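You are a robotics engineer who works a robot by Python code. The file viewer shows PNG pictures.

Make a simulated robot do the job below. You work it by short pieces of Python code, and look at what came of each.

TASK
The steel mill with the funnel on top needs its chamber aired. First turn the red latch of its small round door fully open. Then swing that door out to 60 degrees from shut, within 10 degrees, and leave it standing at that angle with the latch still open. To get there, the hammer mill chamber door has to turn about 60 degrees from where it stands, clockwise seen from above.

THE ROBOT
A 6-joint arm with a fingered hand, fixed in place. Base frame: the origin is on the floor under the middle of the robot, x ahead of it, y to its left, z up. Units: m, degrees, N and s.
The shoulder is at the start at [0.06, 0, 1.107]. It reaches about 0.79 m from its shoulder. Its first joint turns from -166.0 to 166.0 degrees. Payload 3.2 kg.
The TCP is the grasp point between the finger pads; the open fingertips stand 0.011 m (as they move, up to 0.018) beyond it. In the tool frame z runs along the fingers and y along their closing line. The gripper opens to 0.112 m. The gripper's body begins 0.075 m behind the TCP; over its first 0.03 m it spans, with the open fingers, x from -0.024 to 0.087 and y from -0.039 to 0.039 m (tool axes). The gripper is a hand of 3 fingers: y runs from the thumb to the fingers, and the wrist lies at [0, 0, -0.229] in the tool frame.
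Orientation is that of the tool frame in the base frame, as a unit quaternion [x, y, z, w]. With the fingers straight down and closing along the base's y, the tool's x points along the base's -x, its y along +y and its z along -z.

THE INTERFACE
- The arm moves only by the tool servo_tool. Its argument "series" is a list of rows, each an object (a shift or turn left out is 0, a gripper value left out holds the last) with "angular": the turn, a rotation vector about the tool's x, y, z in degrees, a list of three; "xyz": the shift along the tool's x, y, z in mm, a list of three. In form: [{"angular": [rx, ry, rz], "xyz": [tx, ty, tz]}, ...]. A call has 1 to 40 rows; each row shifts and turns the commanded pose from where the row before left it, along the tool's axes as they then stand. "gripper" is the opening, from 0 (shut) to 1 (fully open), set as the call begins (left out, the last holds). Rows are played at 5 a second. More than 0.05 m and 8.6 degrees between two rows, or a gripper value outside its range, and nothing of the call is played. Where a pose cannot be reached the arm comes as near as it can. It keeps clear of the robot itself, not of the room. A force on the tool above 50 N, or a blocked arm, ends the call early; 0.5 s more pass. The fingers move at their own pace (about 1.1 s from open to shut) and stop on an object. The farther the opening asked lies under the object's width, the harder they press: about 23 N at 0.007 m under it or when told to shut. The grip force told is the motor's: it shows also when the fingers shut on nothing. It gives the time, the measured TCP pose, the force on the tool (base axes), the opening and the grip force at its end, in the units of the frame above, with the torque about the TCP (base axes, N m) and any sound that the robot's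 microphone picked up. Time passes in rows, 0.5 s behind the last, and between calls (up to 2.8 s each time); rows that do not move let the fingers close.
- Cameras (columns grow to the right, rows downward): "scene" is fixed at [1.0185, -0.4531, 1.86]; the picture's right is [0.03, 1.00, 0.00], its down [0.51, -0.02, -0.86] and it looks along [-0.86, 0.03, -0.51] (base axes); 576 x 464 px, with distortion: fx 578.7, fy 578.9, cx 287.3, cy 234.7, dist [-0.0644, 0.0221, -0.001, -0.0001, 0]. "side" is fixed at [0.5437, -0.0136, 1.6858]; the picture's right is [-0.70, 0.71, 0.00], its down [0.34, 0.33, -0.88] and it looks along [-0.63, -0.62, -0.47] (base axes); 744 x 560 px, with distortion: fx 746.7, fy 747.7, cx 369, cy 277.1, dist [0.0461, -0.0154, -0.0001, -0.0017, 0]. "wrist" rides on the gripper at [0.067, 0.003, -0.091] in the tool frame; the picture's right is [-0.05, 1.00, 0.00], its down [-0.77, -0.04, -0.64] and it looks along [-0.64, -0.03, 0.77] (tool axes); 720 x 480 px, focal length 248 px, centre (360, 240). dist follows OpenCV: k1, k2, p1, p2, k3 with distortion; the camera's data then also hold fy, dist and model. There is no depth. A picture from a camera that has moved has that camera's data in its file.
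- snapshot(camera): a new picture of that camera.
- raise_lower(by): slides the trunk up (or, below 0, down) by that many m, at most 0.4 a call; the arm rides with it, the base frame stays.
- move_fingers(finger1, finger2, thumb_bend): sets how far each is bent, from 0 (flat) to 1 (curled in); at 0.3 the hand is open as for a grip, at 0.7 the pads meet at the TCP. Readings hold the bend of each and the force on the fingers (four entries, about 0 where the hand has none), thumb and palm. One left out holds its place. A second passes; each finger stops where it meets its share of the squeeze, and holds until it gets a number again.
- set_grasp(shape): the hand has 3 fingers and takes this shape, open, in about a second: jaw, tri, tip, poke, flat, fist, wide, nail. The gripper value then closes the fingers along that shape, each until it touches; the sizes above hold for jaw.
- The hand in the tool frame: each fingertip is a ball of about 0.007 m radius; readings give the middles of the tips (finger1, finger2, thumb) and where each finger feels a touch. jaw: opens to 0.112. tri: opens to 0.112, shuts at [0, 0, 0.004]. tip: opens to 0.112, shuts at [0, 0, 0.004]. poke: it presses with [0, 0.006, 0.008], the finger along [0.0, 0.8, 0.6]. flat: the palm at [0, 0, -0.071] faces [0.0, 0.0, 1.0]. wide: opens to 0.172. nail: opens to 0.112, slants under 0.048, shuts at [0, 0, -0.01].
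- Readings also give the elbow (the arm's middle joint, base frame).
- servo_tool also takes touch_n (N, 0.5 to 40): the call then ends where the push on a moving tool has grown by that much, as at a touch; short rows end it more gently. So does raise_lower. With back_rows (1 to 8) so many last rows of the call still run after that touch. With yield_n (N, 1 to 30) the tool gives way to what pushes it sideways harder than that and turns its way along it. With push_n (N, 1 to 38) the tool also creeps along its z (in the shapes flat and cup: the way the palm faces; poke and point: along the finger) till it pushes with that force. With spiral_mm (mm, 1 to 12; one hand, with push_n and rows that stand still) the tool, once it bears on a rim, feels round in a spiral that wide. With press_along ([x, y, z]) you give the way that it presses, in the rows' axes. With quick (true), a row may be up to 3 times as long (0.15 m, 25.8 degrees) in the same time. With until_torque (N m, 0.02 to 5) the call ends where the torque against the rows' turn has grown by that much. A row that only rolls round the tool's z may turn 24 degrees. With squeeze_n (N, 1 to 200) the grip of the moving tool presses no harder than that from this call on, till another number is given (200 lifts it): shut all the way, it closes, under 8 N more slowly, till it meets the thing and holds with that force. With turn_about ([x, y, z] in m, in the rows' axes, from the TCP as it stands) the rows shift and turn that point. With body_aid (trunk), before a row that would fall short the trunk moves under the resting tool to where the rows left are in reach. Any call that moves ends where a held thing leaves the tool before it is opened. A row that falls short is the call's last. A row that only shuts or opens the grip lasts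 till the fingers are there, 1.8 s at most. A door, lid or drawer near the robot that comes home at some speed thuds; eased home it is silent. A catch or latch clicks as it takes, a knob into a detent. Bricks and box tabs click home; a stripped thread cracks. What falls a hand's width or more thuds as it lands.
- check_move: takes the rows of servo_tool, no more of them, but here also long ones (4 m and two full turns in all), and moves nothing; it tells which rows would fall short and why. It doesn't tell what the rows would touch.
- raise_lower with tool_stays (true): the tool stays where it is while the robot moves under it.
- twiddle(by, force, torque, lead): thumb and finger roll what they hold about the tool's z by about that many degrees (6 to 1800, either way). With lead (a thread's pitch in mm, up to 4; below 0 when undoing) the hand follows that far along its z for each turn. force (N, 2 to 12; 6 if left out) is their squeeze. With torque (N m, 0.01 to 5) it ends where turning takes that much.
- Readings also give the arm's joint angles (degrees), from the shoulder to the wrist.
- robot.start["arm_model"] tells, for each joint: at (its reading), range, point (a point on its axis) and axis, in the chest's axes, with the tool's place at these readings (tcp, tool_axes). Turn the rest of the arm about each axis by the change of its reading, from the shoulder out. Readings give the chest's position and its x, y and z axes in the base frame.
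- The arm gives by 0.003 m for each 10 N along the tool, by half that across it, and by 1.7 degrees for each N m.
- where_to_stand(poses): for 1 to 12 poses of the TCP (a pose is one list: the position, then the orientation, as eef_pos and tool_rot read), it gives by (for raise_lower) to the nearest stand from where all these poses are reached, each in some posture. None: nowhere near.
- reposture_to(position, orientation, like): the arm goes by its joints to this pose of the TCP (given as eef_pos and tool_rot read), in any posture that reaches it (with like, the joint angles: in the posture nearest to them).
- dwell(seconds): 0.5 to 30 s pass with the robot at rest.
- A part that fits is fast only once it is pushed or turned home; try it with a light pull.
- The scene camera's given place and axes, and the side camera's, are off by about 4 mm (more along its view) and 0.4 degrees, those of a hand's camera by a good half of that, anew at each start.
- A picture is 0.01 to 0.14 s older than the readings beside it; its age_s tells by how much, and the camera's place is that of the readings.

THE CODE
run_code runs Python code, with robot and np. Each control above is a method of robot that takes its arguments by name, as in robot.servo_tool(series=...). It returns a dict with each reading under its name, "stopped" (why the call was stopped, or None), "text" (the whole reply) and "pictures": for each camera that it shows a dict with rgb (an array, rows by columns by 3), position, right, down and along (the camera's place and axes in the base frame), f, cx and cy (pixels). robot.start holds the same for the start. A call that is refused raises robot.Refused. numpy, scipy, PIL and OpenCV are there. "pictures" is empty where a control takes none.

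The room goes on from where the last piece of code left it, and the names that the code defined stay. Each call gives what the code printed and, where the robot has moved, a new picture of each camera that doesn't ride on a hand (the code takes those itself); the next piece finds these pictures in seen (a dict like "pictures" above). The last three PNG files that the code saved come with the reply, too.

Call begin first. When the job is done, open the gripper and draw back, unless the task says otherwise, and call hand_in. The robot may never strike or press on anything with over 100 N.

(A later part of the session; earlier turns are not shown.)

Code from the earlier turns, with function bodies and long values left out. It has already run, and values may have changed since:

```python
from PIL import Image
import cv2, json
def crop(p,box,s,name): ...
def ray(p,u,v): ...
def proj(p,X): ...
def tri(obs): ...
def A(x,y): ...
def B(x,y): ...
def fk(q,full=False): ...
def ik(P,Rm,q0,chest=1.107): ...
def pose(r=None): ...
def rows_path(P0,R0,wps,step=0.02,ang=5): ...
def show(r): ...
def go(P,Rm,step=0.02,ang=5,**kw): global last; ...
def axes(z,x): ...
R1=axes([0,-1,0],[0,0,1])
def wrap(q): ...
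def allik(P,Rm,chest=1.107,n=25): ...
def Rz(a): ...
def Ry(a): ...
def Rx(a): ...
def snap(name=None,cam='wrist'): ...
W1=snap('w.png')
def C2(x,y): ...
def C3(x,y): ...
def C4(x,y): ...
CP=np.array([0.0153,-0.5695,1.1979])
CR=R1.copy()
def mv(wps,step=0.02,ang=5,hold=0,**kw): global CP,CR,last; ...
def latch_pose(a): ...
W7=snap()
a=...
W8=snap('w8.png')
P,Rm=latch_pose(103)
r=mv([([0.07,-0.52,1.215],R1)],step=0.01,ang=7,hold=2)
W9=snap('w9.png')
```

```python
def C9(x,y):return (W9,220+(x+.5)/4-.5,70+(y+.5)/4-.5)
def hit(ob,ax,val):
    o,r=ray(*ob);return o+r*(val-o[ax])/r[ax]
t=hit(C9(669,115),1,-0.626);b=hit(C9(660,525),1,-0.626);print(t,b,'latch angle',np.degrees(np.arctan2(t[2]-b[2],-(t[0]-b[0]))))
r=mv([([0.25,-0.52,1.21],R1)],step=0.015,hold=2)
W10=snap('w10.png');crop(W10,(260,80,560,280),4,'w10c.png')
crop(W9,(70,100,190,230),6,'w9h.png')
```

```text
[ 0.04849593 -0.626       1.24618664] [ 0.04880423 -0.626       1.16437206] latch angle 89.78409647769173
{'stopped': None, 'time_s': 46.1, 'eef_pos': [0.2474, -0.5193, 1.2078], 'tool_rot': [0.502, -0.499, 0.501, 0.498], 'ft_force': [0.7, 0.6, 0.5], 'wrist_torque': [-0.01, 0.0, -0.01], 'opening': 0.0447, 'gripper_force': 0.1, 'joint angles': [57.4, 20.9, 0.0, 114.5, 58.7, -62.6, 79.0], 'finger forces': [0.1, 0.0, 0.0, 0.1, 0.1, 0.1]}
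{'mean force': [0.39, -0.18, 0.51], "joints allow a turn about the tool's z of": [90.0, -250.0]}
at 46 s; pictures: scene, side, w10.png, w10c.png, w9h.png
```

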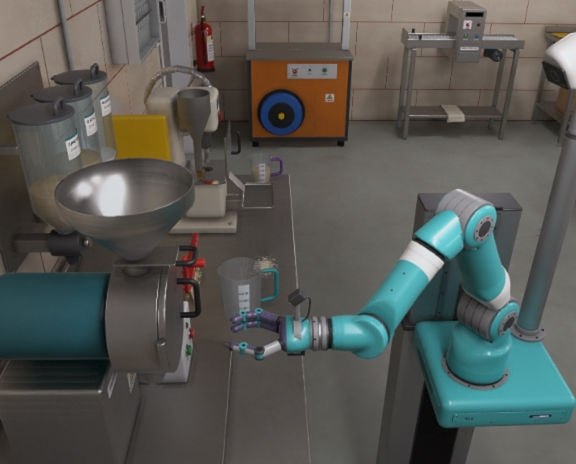

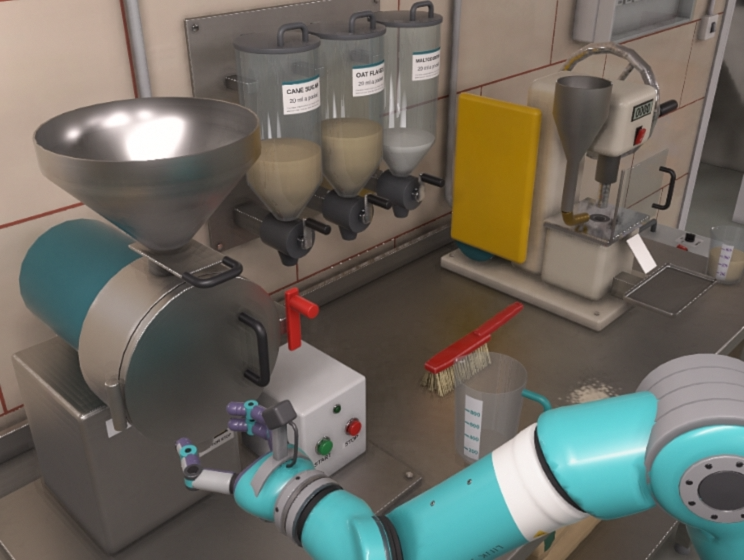

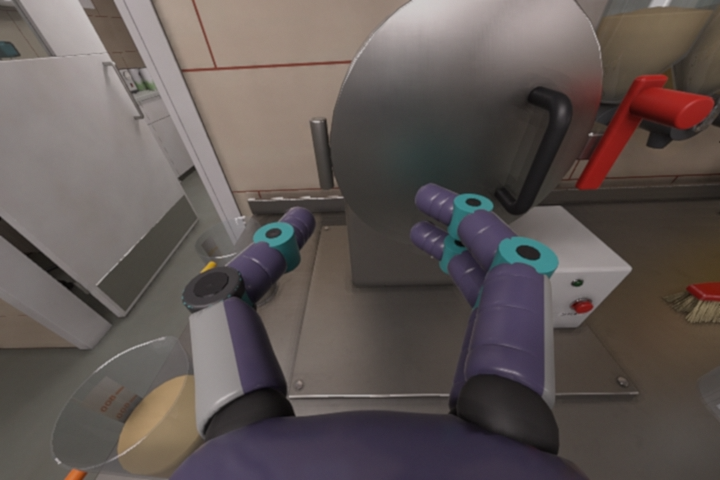

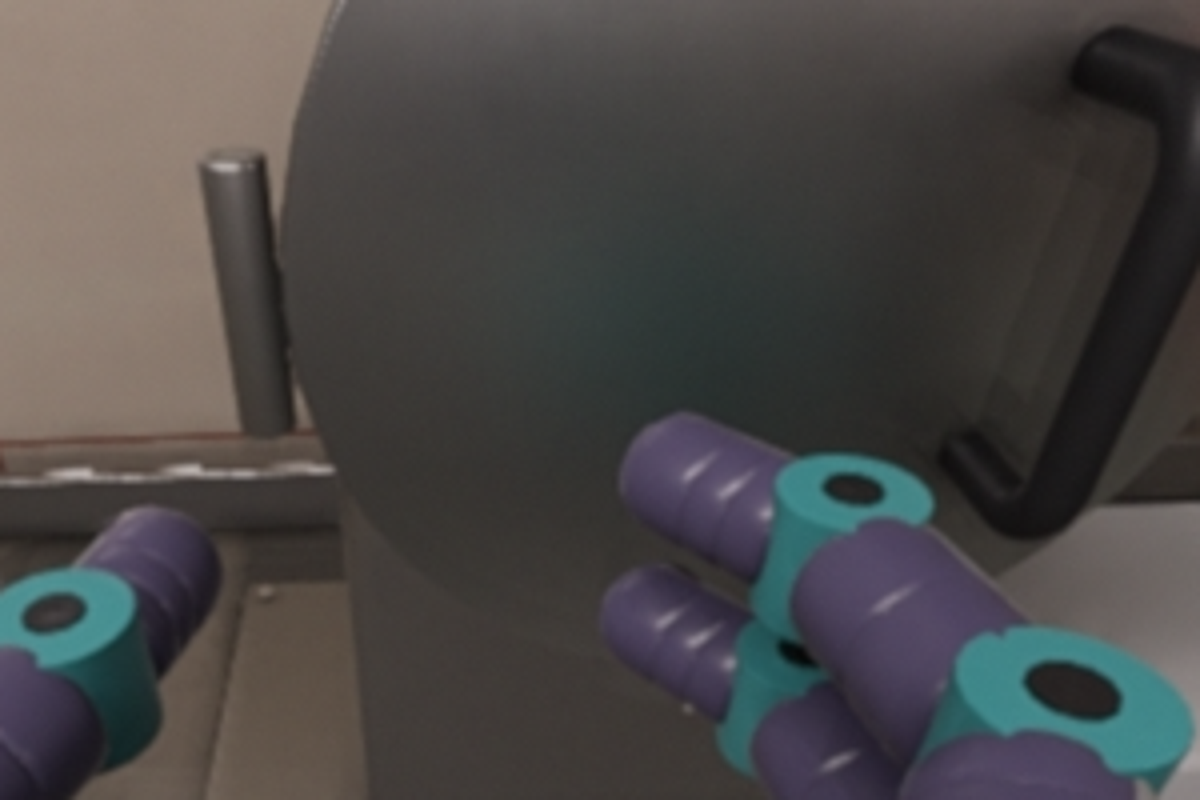

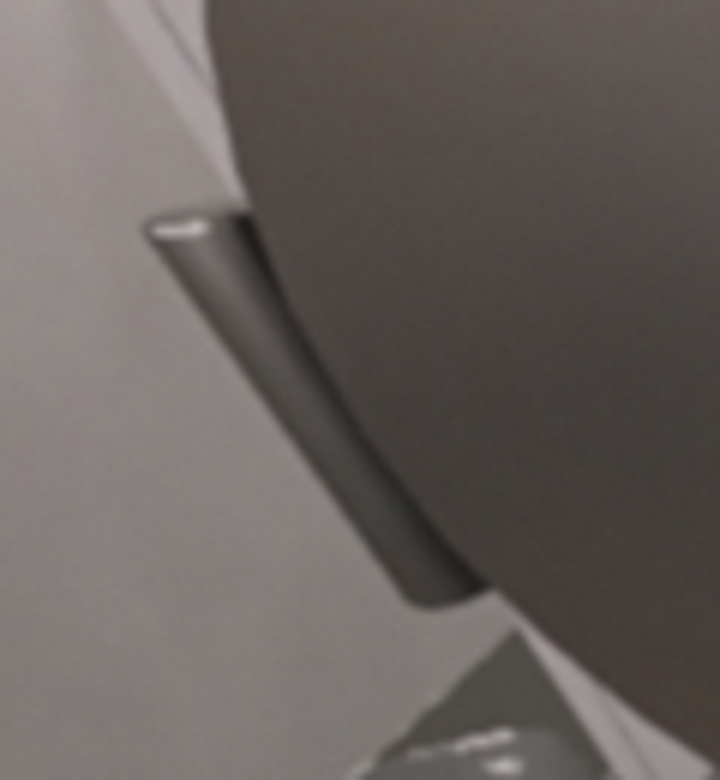

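```python
def C10(x,y):return (W10,260+(x+.5)/4-.5,80+(y+.5)/4-.5)
def C9h(x,y):return (W9,70+(x+.5)/6-.5,100+(y+.5)/6-.5)
def C1(x,y):return (W1,150+(x+.5)/4-.5,80+(y+.5)/4-.5)
print('hinge top',tri([C10(232,158),C9h(198,222)]),tri([C10(232,158),C9h(198,222),C1(222,438)]))
print('hinge bot',tri([C10(268,425),C9h(447,590)]))
def vline(obs):
    A=np.zeros((2,2));b=np.zeros(2);L=[]
    for ob in obs:
        o,r=ray(*ob);n=np.array([-r[1],r[0]]);n/=np.linalg.norm(n);A+=np.outer(n,n);b+=n*(n@o[:2]);L.append((n,o))
    X=np.linalg.solve(A,b);return X,[round(float(n@(X-o[:2])),4) for n,o in L]
print('bar',vline([C10(1130,330),C9(287,400),C2(112,450),C3(95,450),C1(722,540)]))
print('hinge',vline([C10(250,300),C9h(300,380)]))
print('root top',tri([C10(1100,62),C9(298,172),C2(125,165)]))
```

```text
hinge top (array([ 0.27897611, -0.63920415,  1.22633689]), [0.0008, 0.0008]) (array([ 0.2792457 , -0.64026619,  1.22646209]), [0.0012, 0.0007, 0.0009])
hinge bot (array([ 0.27950902, -0.63900443,  1.1690601 ]), [0.0011, 0.0011])
bar (array([ 0.11744858, -0.6000759 ]), [0.0003, -0.0009, 0.0016, 0.0, -0.0009])
hinge (array([ 0.27950132, -0.63901667]), [0.0, -0.0])
root top (array([ 0.11699206, -0.63742078,  1.23667186]), [0.002, 0.0015, 0.0011])
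at 46 s; pictures: none, as the robot has not moved
```

```python
r=mv([([0.1175,-0.52,1.197],R1)],step=0.015)
r=mv([([0.1175,-0.565,1.197],R1)],step=0.01,touch_n=6,hold=2)
W11=snap('w11.png')
HG=np.array([0.279,-0.6405,1.197]);H0=np.array([0.1175,-0.601,1.197])
def door_pose(a): return HG+Rz(-a)@(H0-HG),Rz(-a)@R1
P,Rm=door_pose(62)
rows=rows_path(CP,CR,[door_pose(a) for a in np.arange(0,62.1,2)]+[(P-0.07*Rm[:,2],Rm)],step=0.04)
print(len(rows),robot.check_move(series=rows)['text'])
print(proj(W11,[[0.1175,-0.601,1.197],[0.1175,-0.601,1.22]]))
crop(W11,(240,100,480,300),4,'w11c.png')
```

```text
{'stopped': None, 'time_s': 48.3, 'eef_pos': [0.1143, -0.5187, 1.1977], 'tool_rot': [0.502, -0.499, 0.502, 0.498], 'ft_force': [0.6, 0.1, 0.1], 'wrist_torque': [0.0, 0.03, 0.04], 'opening': 0.0447, 'gripper_force': 0.0, 'joint angles': [79.6, 15.0, 0.0, 127.4, 29.3, -62.1, 99.2], 'finger forces': [0.0, 0.0, 0.0, 0.0, 0.0, 0.1]}
{"joints allow a turn about the tool's z of": [70.0, -270.0]}
{'stopped': None, 'time_s': 50.8, 'eef_pos': [0.1139, -0.564, 1.1973], 'tool_rot': [0.502, -0.499, 0.501, 0.498], 'ft_force': [0.2, 0.7, -0.2], 'wrist_torque': [-0.01, 0.0, -0.03], 'opening': 0.0447, 'gripper_force': 0.0, 'joint angles': [80.9, 21.7, 0.0, 116.6, 27.0, -57.0, 97.4], 'finger forces': [0.1, 0.0, 0.0, 0.0, 0.1, 0.0]}
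{'mean force': [-0.19, 0.23, 0.03], "joints allow a turn about the tool's z of": [70.0, -270.0]}
34 every row is in reach
fingertips at the last pose, as now bent (base frame): [[0.28, -0.423, 1.207], [0.281, -0.424, 1.187], [0.309, -0.474, 1.197]]
[[354.97956332 187.66938391]
 [352.24650023 146.75752446]]
at 51 s; pictures: scene, side, w11.png, w11c.png
```

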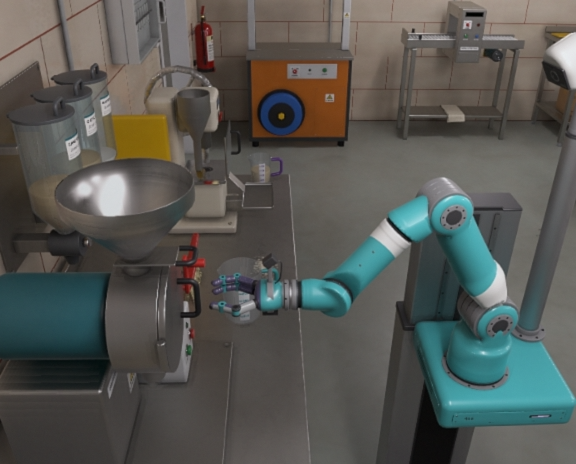

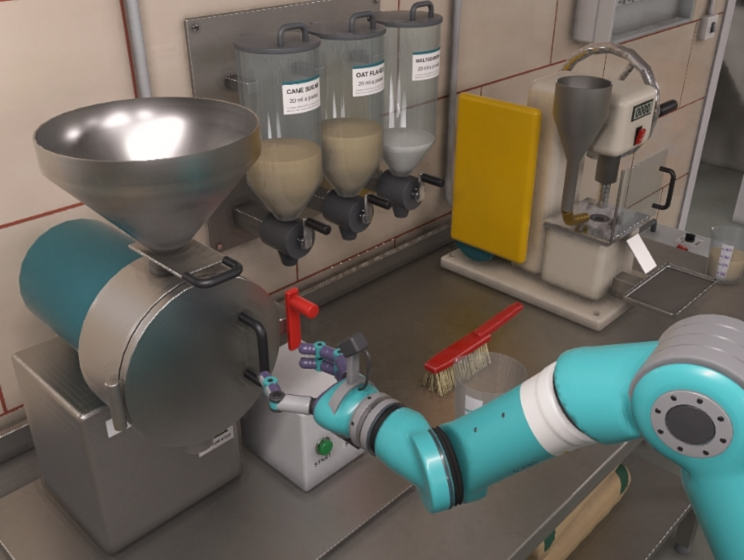

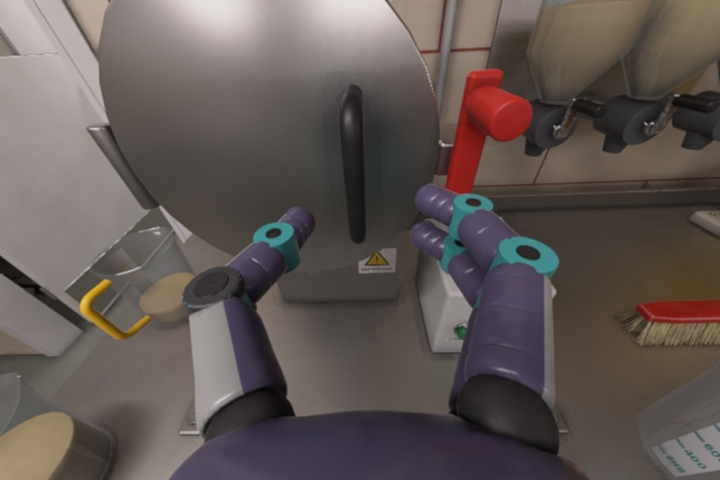

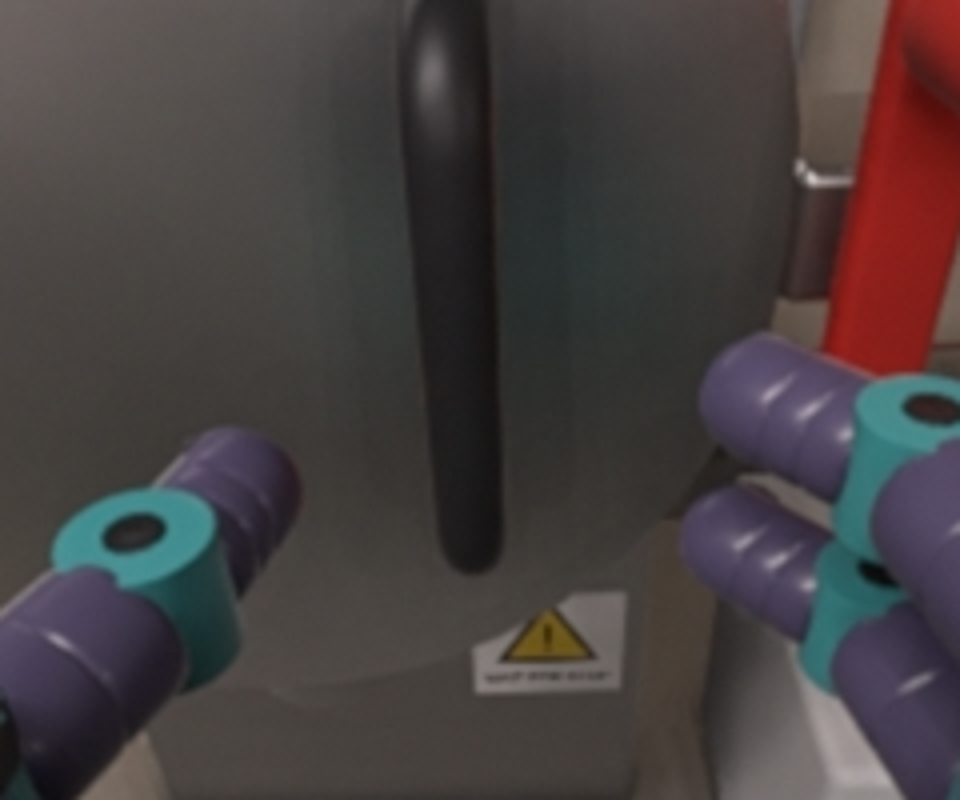

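```python
r=mv([([0.1195,-0.570,1.192],R1)],step=0.005,gripper=0.3,hold=3)
r=mv([([0.1195,-0.602,1.192],R1)],step=0.005,touch_n=5,hold=2)
if not r['stopped']:
    r=mv([(CP,CR)],hold=8,gripper=0,squeeze_n=16)
    last=robot.dwell(seconds=1.5);print(last['text'])
W12=snap('w12.png')
```

```text
{'stopped': None, 'time_s': 52.0, 'eef_pos': [0.118, -0.5692, 1.1912], 'tool_rot': [0.501, -0.499, 0.501, 0.498], 'ft_force': [0.4, 0.3, -0.7], 'wrist_torque': [0.0, -0.01, -0.02], 'opening': 0.032, 'gripper_force': 0.1, 'joint angles': [80.5, 23.2, 0.0, 115.4, 27.6, -57.5, 97.3], 'finger forces': [0.0, 0.1, 0.0, 0.1, 0.1, 0.0]}
{'mean force': [-0.07, -0.18, -0.19], "joints allow a turn about the tool's z of": [70.0, -270.0]}
{'stopped': None, 'time_s': 54.0, 'eef_pos': [0.1185, -0.601, 1.1907], 'tool_rot': [0.502, -0.499, 0.501, 0.498], 'ft_force': [-0.4, 0.1, -0.5], 'wrist_torque': [-0.03, -0.01, -0.02], 'opening': 0.0332, 'gripper_force': 0.1, 'joint angles': [81.3, 28.0, 0.0, 107.1, 25.9, -53.2, 95.8], 'finger forces': [0.0, 0.1, 0.1, 0.1, 0.0, 0.0]}
{'mean force': [0.2, 0.04, -0.04], "joints allow a turn about the tool's z of": [70.0, -260.0]}
{'stopped': None, 'time_s': 57.2, 'eef_pos': [0.1206, -0.6024, 1.1895], 'tool_rot': [0.502, -0.498, 0.501, 0.499], 'ft_force': [7.2, -2.0, -0.2], 'wrist_torque': [0.0, 0.01, -0.09], 'opening': 0.0023, 'gripper_force': 15.7, 'joint angles': [81.1, 28.1, 0.0, 106.9, 26.3, -53.3, 95.5], 'finger forces': [0.0, 0.0, 0.0, 0.1, 12.8, 0.0]}
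{'mean force': [3.14, -1.23, 0.17], 'touch': [None, None, [0.0001, -0.006, -0.0045]], "joints allow a turn about the tool's z of": [70.0, -260.0]}
time_s: 58.7
eef_pos: [0.1205, -0.6023, 1.1895]
tool_rot: [0.501, -0.499, 0.5, 0.5]
ft_force: [7.7, -2.0, -0.1]
mean force: [7.17, -2.11, 0.42]
wrist_torque: [-0.02, 0.03, -0.1]
opening: 0.0021
gripper_force: 15.9
shape: jaw
bend: [0.75, 0.75, 0.68]
finger forces: [0.0, 0.0, 0.1, 0.1, 12.3, 0.0]
fingertips: [[0.0097, -0.0014, 0.0017], [-0.0094, -0.0019, 0.0007], [0.0001, -0.0071, 0.002]]
touch: [-, -, [-0.0002, -0.0059, -0.0056]]
joint angles: [81.1, 28.1, 0.0, 106.9, 26.2, -53.3, 95.5]
elbow: [0.086, -0.1656, 1.3501]
trunk travel left (down, up): [-0.59, 0.0]
chest position: [0.0007, -0.0002, 1.107]
chest axes: [[1.0, 0.0001, -0.001], [-0.0001, 1.0, 0.0003], [0.001, -0.0003, 1.0]]
at 59 s; pictures: scene, side, w12.png
```

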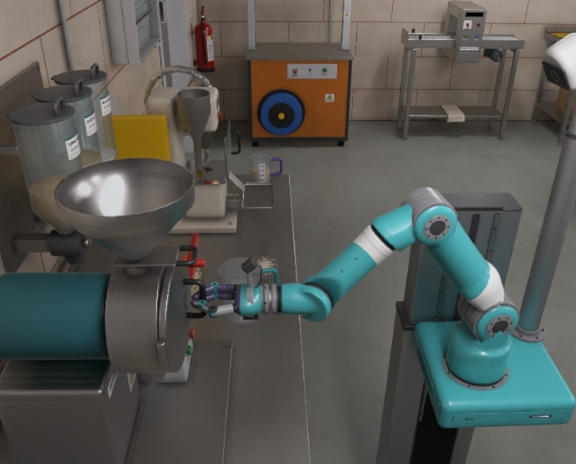

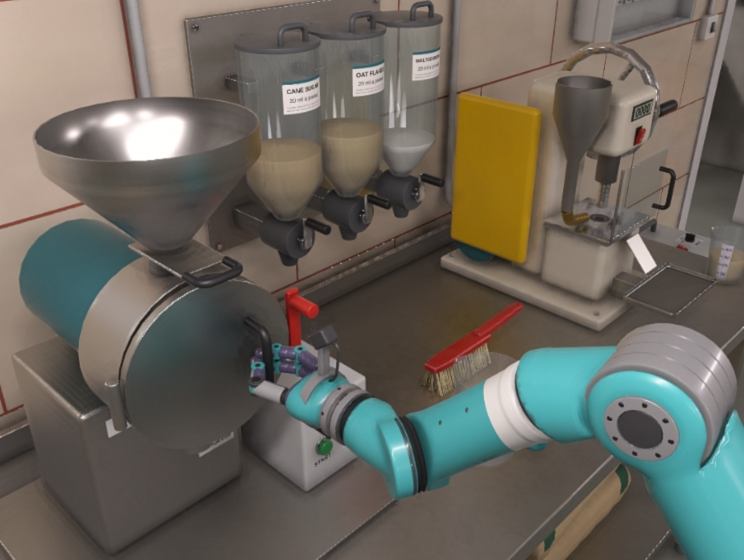

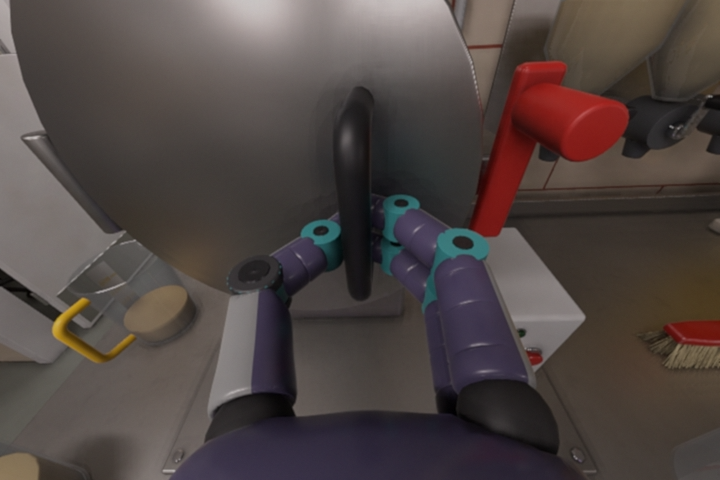

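```python
r=mv([([0.1235,-0.602,1.192],R1)],step=0.002,hold=4)
D0=CP.copy();HG[2]=D0[2]
def dp(a): return HG+Rz(-a)@(D0-HG),Rz(-a)@R1
r=mv([dp(a) for a in np.arange(1,15.1,1)],touch_n=10,hold=3)
print(r['fingertips'])
W13=snap('w13.png')
```

```text
{'stopped': None, 'time_s': 60.6, 'eef_pos': [0.1223, -0.6019, 1.1911], 'tool_rot': [0.502, -0.499, 0.5, 0.499], 'ft_force': [2.2, -0.9, -0.1], 'wrist_torque': [0.03, 0.0, -0.04], 'opening': 0.0001, 'gripper_force': 15.9, 'joint angles': [80.8, 28.3, 0.0, 106.6, 26.6, -53.1, 95.1], 'finger forces': [0.1, 0.0, 0.0, 0.0, 0.0, 0.0]}
{'mean force': [3.3, -2.09, 0.15], "joints allow a turn about the tool's z of": [70.0, -260.0]}
{'stopped': None, 'time_s': 64.4, 'eef_pos': [0.138, -0.5638, 1.1903], 'tool_rot': [-0.432, 0.562, -0.428, -0.561], 'ft_force': [1.7, -1.1, 0.2], 'wrist_torque': [0.0, -0.05, -0.07], 'opening': 0.0001, 'gripper_force': 16.2, 'joint angles': [68.3, 26.7, 0.0, 109.3, 64.0, -65.7, 77.7], 'finger forces': [0.1, 0.0, 0.1, 0.0, 0.1, 0.1]}
{'mean force': [2.51, -1.99, 0.41], "joints allow a turn about the tool's z of": [90.0, -250.0]}
[[0.011, -0.0021, 0.0022], [-0.01, -0.0021, 0.002], [-0.0001, -0.0051, 0.0024]]
at 64 s; pictures: scene, side, w13.png
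```

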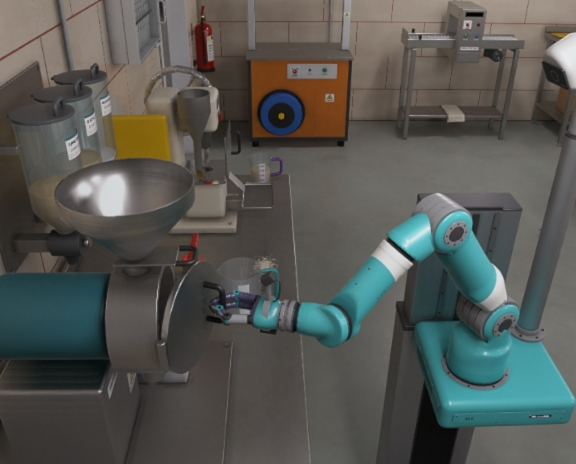

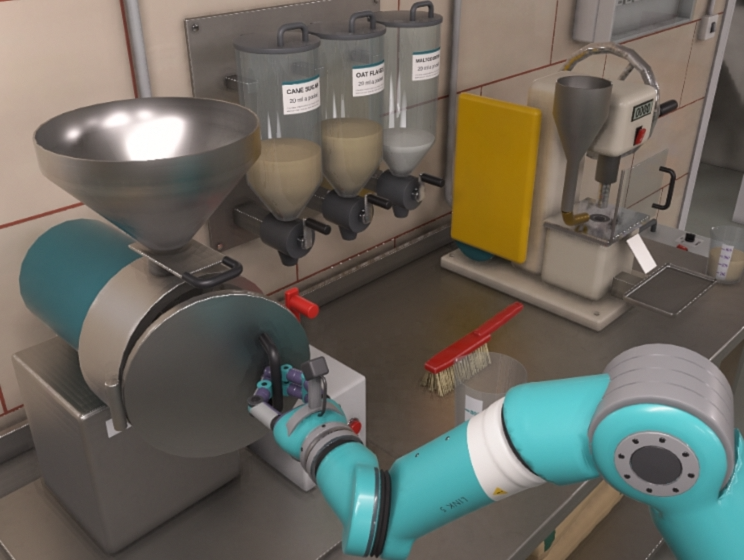

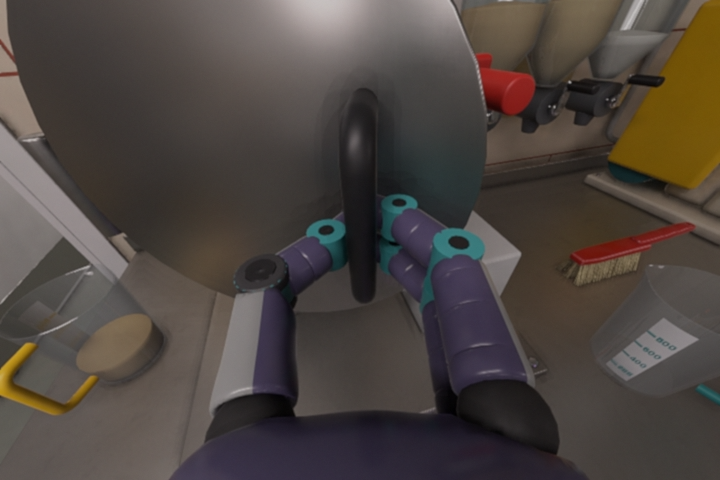

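```python
r=mv([dp(a) for a in np.arange(16,36.1,1)],touch_n=10,hold=3)
if not r['stopped']:
    r=mv([dp(a) for a in list(np.arange(37,54.1,1))+[54.7,55.2,55.6,55.8,56]],touch_n=10,hold=3)
print(r['fingertips'])
W14=snap('w14.png')
P,Rm=pose();bar=P+Rm@np.array([0,0,-0.011])
def dang(X):
    v=X[:2]-HG[:2];v0=H0[:2]-HG[:2];return np.degrees(np.arctan2(v0[1],v0[0])-np.arctan2(v[1],v[0])),np.linalg.norm(v)
print(bar,dang(bar))
```

```text
{'stopped': None, 'time_s': 69.4, 'eef_pos': [0.1739, -0.5192, 1.1907], 'tool_rot': [-0.323, 0.631, -0.323, -0.627], 'ft_force': [0.9, -1.5, 0.3], 'wrist_torque': [0.0, -0.01, -0.01], 'opening': 0.0001, 'gripper_force': 15.9, 'joint angles': [53.4, 33.7, 0.0, 96.2, 105.6, -90.8, 68.3], 'finger forces': [0.1, 0.0, 0.0, 0.0, 0.1, 0.0]}
{'mean force': [0.44, -1.35, -0.07], "joints allow a turn about the tool's z of": [100.0, -240.0]}
{'stopped': None, 'time_s': 74.8, 'eef_pos': [0.222, -0.4911, 1.192], 'tool_rot': [-0.209, 0.676, -0.209, -0.675], 'ft_force': [-0.2, -1.2, -0.4], 'wrist_torque': [-0.02, 0.0, -0.01], 'opening': 0.0001, 'gripper_force': 15.8, 'joint angles': [45.9, 50.6, 0.0, 63.5, 136.4, -122.4, 66.8], 'finger forces': [0.0, 0.0, 0.0, 0.0, 0.1, 0.0]}
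{'mean force': [-0.46, -1.03, 0.19], "joints allow a turn about the tool's z of": [100.0, -230.0]}
[[0.011, -0.0021, 0.0022], [-0.0103, -0.0031, 0.0013], [-0.0004, -0.0033, 0.0014]]
[ 0.23107795 -0.48488787  1.19201486] (np.float64(59.13964260562262), np.float64(0.16282400571637304))
at 75 s; pictures: scene, side, w14.png
```

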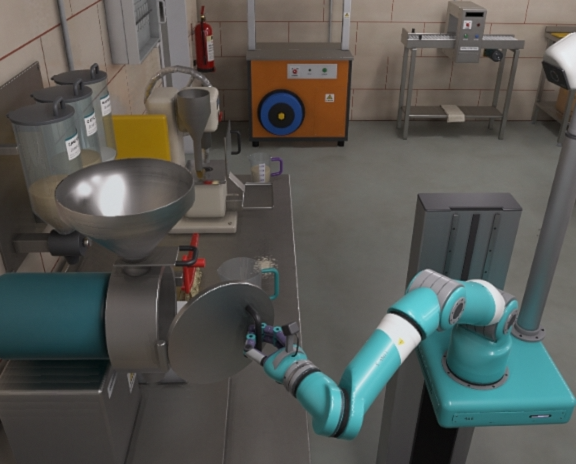

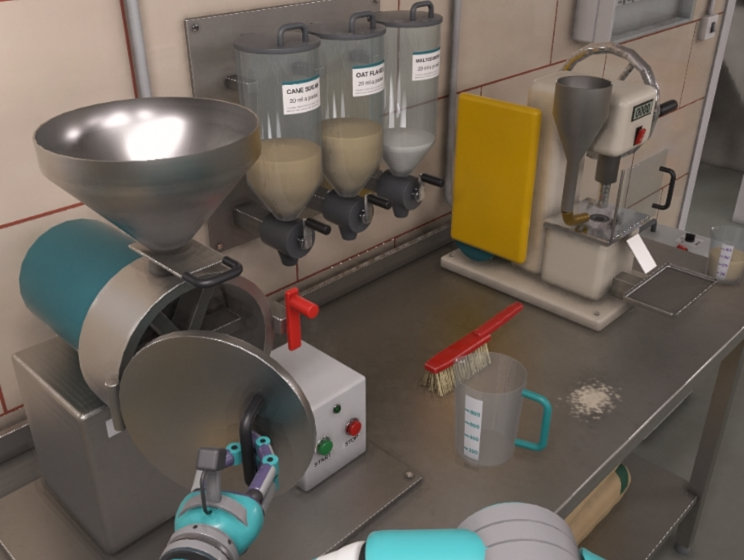

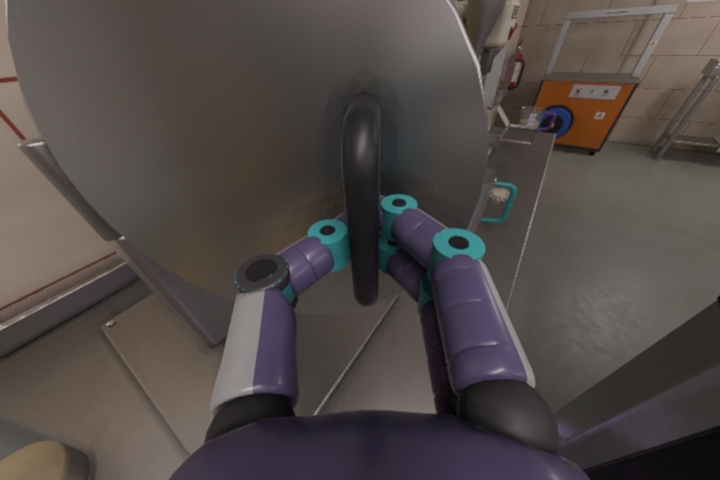

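```python
r=mv([(CP,CR)],hold=7,gripper=0.45)
print(r['fingertips'])
if r['opening']>0.04:
    r=mv([(CP-0.065*CR[:,2],CR)],step=0.006,touch_n=4,hold=2)
W15=snap('w15.png')
```

```text
{'stopped': None, 'time_s': 77.4, 'eef_pos': [0.2221, -0.4908, 1.1921], 'tool_rot': [-0.21, 0.677, -0.209, -0.674], 'ft_force': [0.0, 0.7, 0.8], 'wrist_torque': [-0.02, 0.01, -0.02], 'opening': 0.0494, 'gripper_force': 0.2, 'joint angles': [45.9, 50.6, 0.0, 63.6, 136.4, -122.4, 66.8], 'finger forces': [0.0, 0.0, 0.0, 0.1, 0.0, 0.0]}
{'mean force': [-0.02, -0.13, -0.01], "joints allow a turn about the tool's z of": [100.0, -230.0]}
[[0.0099, 0.0314, 0.0054], [-0.0099, 0.0307, 0.0046], [-0.0002, -0.0327, 0.0042]]
{'stopped': None, 'time_s': 80.7, 'eef_pos': [0.2754, -0.4552, 1.1921], 'tool_rot': [-0.21, 0.677, -0.21, -0.674], 'ft_force': [-0.6, 0.1, 0.0], 'wrist_torque': [0.0, 0.01, -0.01], 'opening': 0.0494, 'gripper_force': 0.0, 'joint angles': [38.8, 54.8, 0.0, 55.0, 145.6, -133.9, 70.3], 'finger forces': [0.0, 0.1, 0.1, 0.0, 0.0, 0.0]}
{'mean force': [0.23, 0.05, -0.03], "joints allow a turn about the tool's z of": [100.0, -240.0]}
at 81 s; pictures: scene, side, w15.png
```

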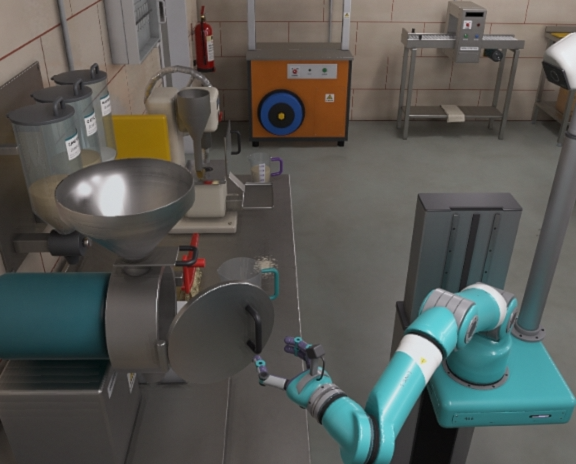

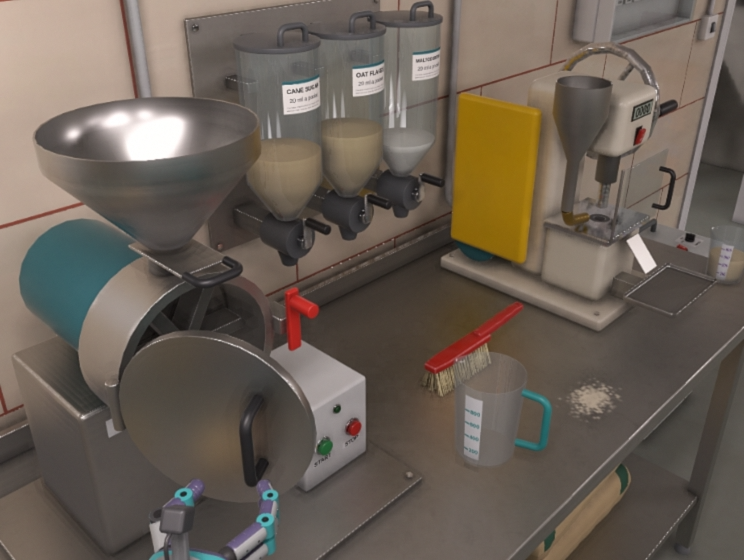

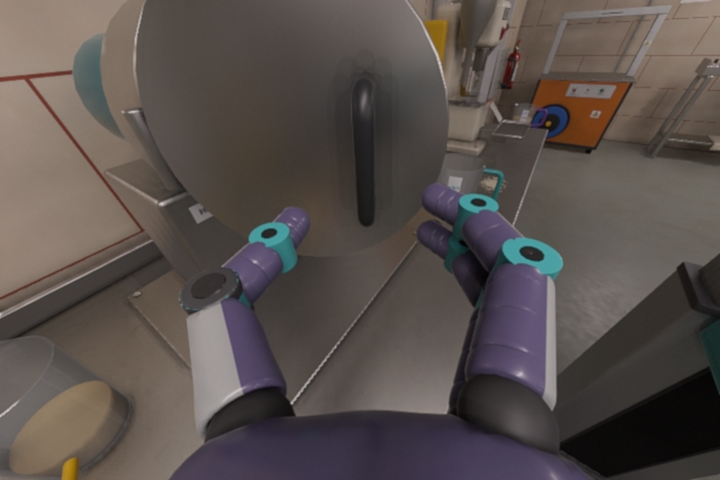

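```python
wp=[(np.array([0.31,-0.41,1.23]),Rz(-45)@R1),(np.array([0.30,-0.38,1.30]),Rz(-35)@R1)]
c=robot.check_move(series=rows_path(CP,CR,wp,0.01,3));print(c['text'])
if 'every row is in reach' in c['text']:
    r=mv(wp,step=0.01,ang=3,touch_n=8,hold=2)
    r=mv([(CP,CR)],hold=6,gripper=1)
last=robot.dwell(seconds=5)
W16=snap();SD=snap(cam='side');SC=snap(cam='scene')
def overlay(p,box,s,name):
    im=np.array(Image.fromarray(p['rgb']).crop(box).resize(((box[2]-box[0])*s,(box[3]-box[1])*s),Image.BICUBIC))
    for a,col in [(50,(255,255,0)),(60,(0,255,0)),(70,(255,0,255))]:
        pts=[HG+Rz(-a)@(np.array(X)-HG) for X in [[0.1172,-0.637,1.237],[0.1175,-0.601,1.237],[0.1175,-0.601,1.157],[0.1172,-0.637,1.157]]]
        uv=(proj(p,pts)-box[:2]+.5)*s-.5
        cv2.polylines(im,[uv.round().astype(np.int32)],False,col,1,cv2.LINE_AA)
    Image.fromarray(im).save(name)
overlay(W16,(200,80,520,320),3,'o1.png');overlay(SD,(90,260,370,520),3,'o2.png');overlay(SC,(140,230,310,400),5,'o3.png')
```

```text
every row is in reach
fingertips at the last pose, as now bent (base frame): [[0.268, -0.367, 1.31], [0.268, -0.366, 1.29], [0.322, -0.403, 1.3]]
{'stopped': None, 'time_s': 87.1, 'eef_pos': [0.2959, -0.3804, 1.301], 'tool_rot': [-0.328, 0.627, -0.328, -0.626], 'ft_force': [0.4, -0.1, -0.4], 'wrist_torque': [-0.01, -0.02, 0.02], 'opening': 0.0494, 'gripper_force': 0.2, 'joint angles': [27.7, 25.4, 0.0, 84.8, 133.0, -119.2, 60.7], 'finger forces': [0.0, 0.0, 0.1, 0.1, 0.1, 0.1]}
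{'mean force': [-0.01, -0.41, -0.15], "joints allow a turn about the tool's z of": [110.0, -230.0]}
{'stopped': None, 'time_s': 89.2, 'eef_pos': [0.2957, -0.3804, 1.3009], 'tool_rot': [-0.329, 0.627, -0.327, -0.626], 'ft_force': [0.5, 0.3, 0.5], 'wrist_torque': [0.01, 0.03, -0.01], 'opening': 0.1114, 'gripper_force': 0.2, 'joint angles': [27.7, 25.5, 0.0, 84.7, 133.0, -119.2, 60.7], 'finger forces': [0.0, 0.0, 0.0, 0.1, 0.1, 0.0]}
{'mean force': [-0.03, 0.13, -0.03], "joints allow a turn about the tool's z of": [110.0, -230.0]}
at 94 s; pictures: scene, side, o1.png, o2.png, o3.png
```

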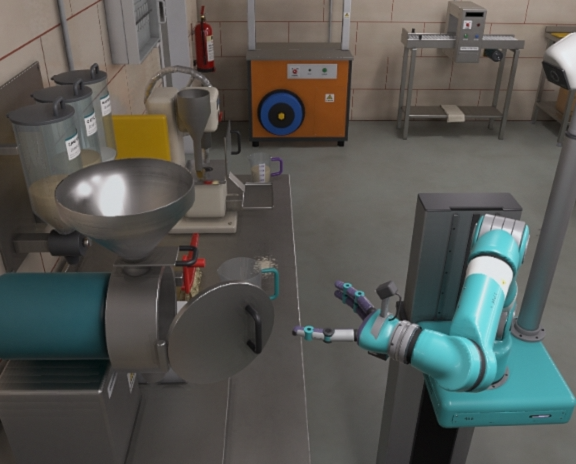

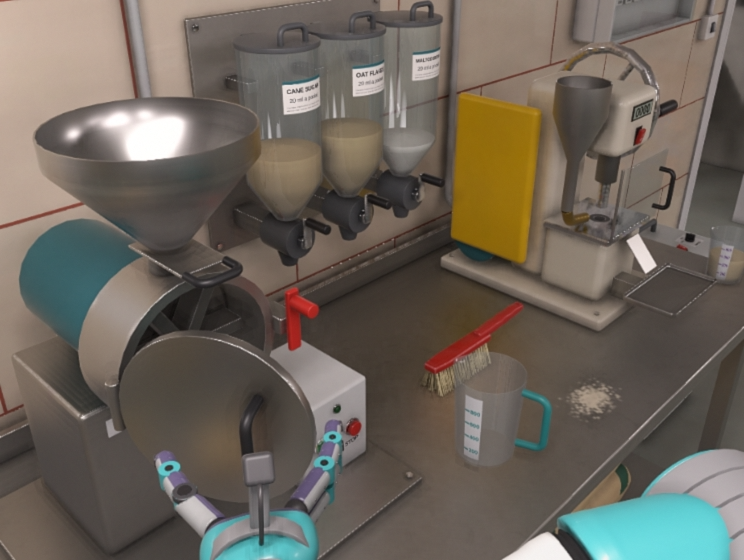

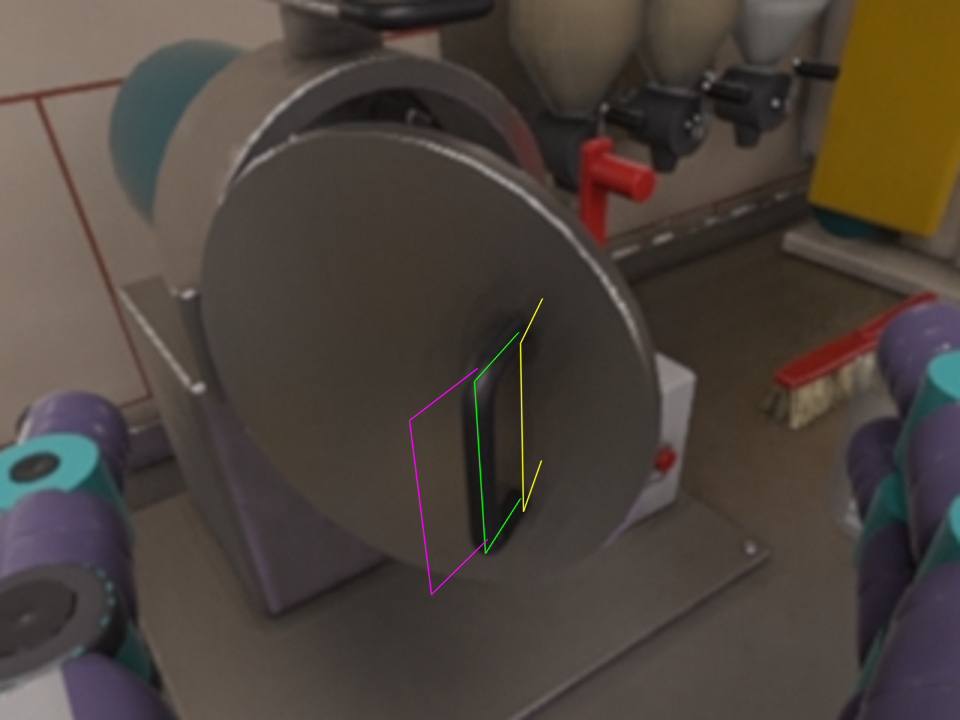

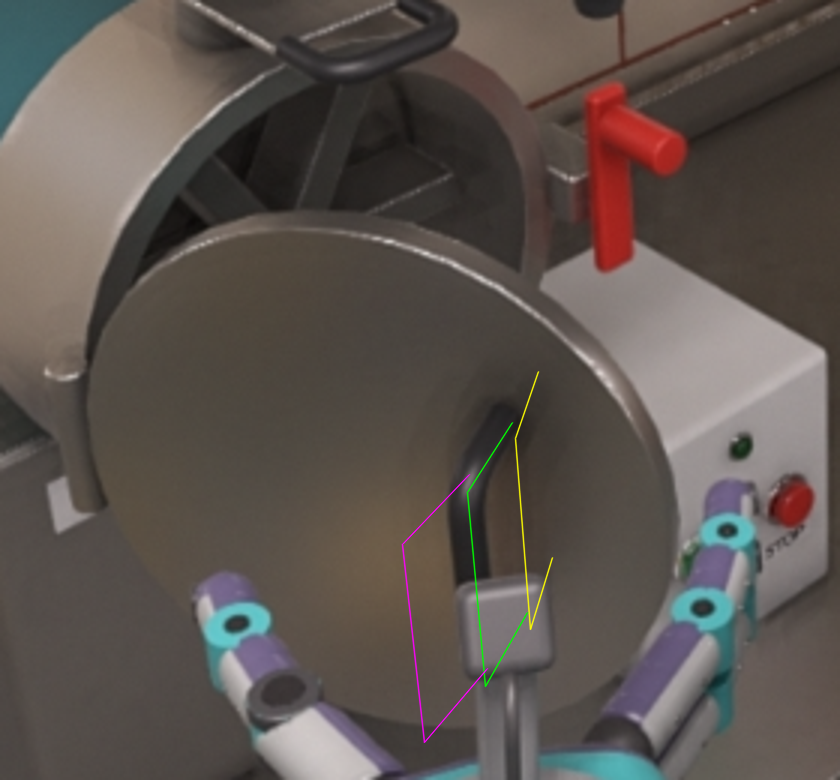

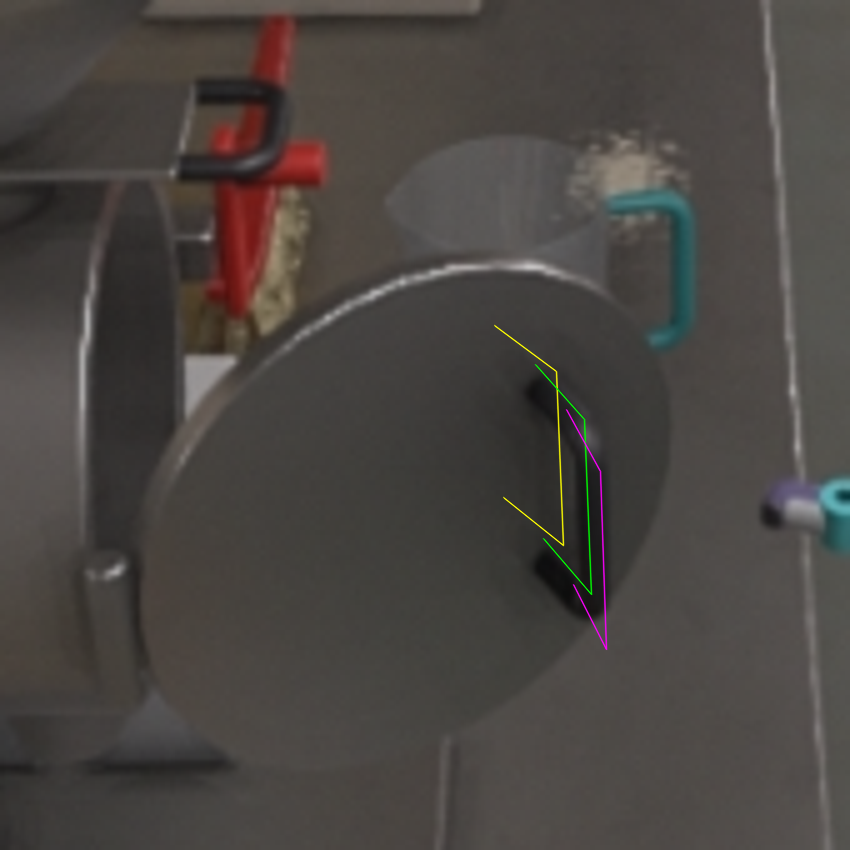

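Request:
hand_in()

```text
Handed in.
```

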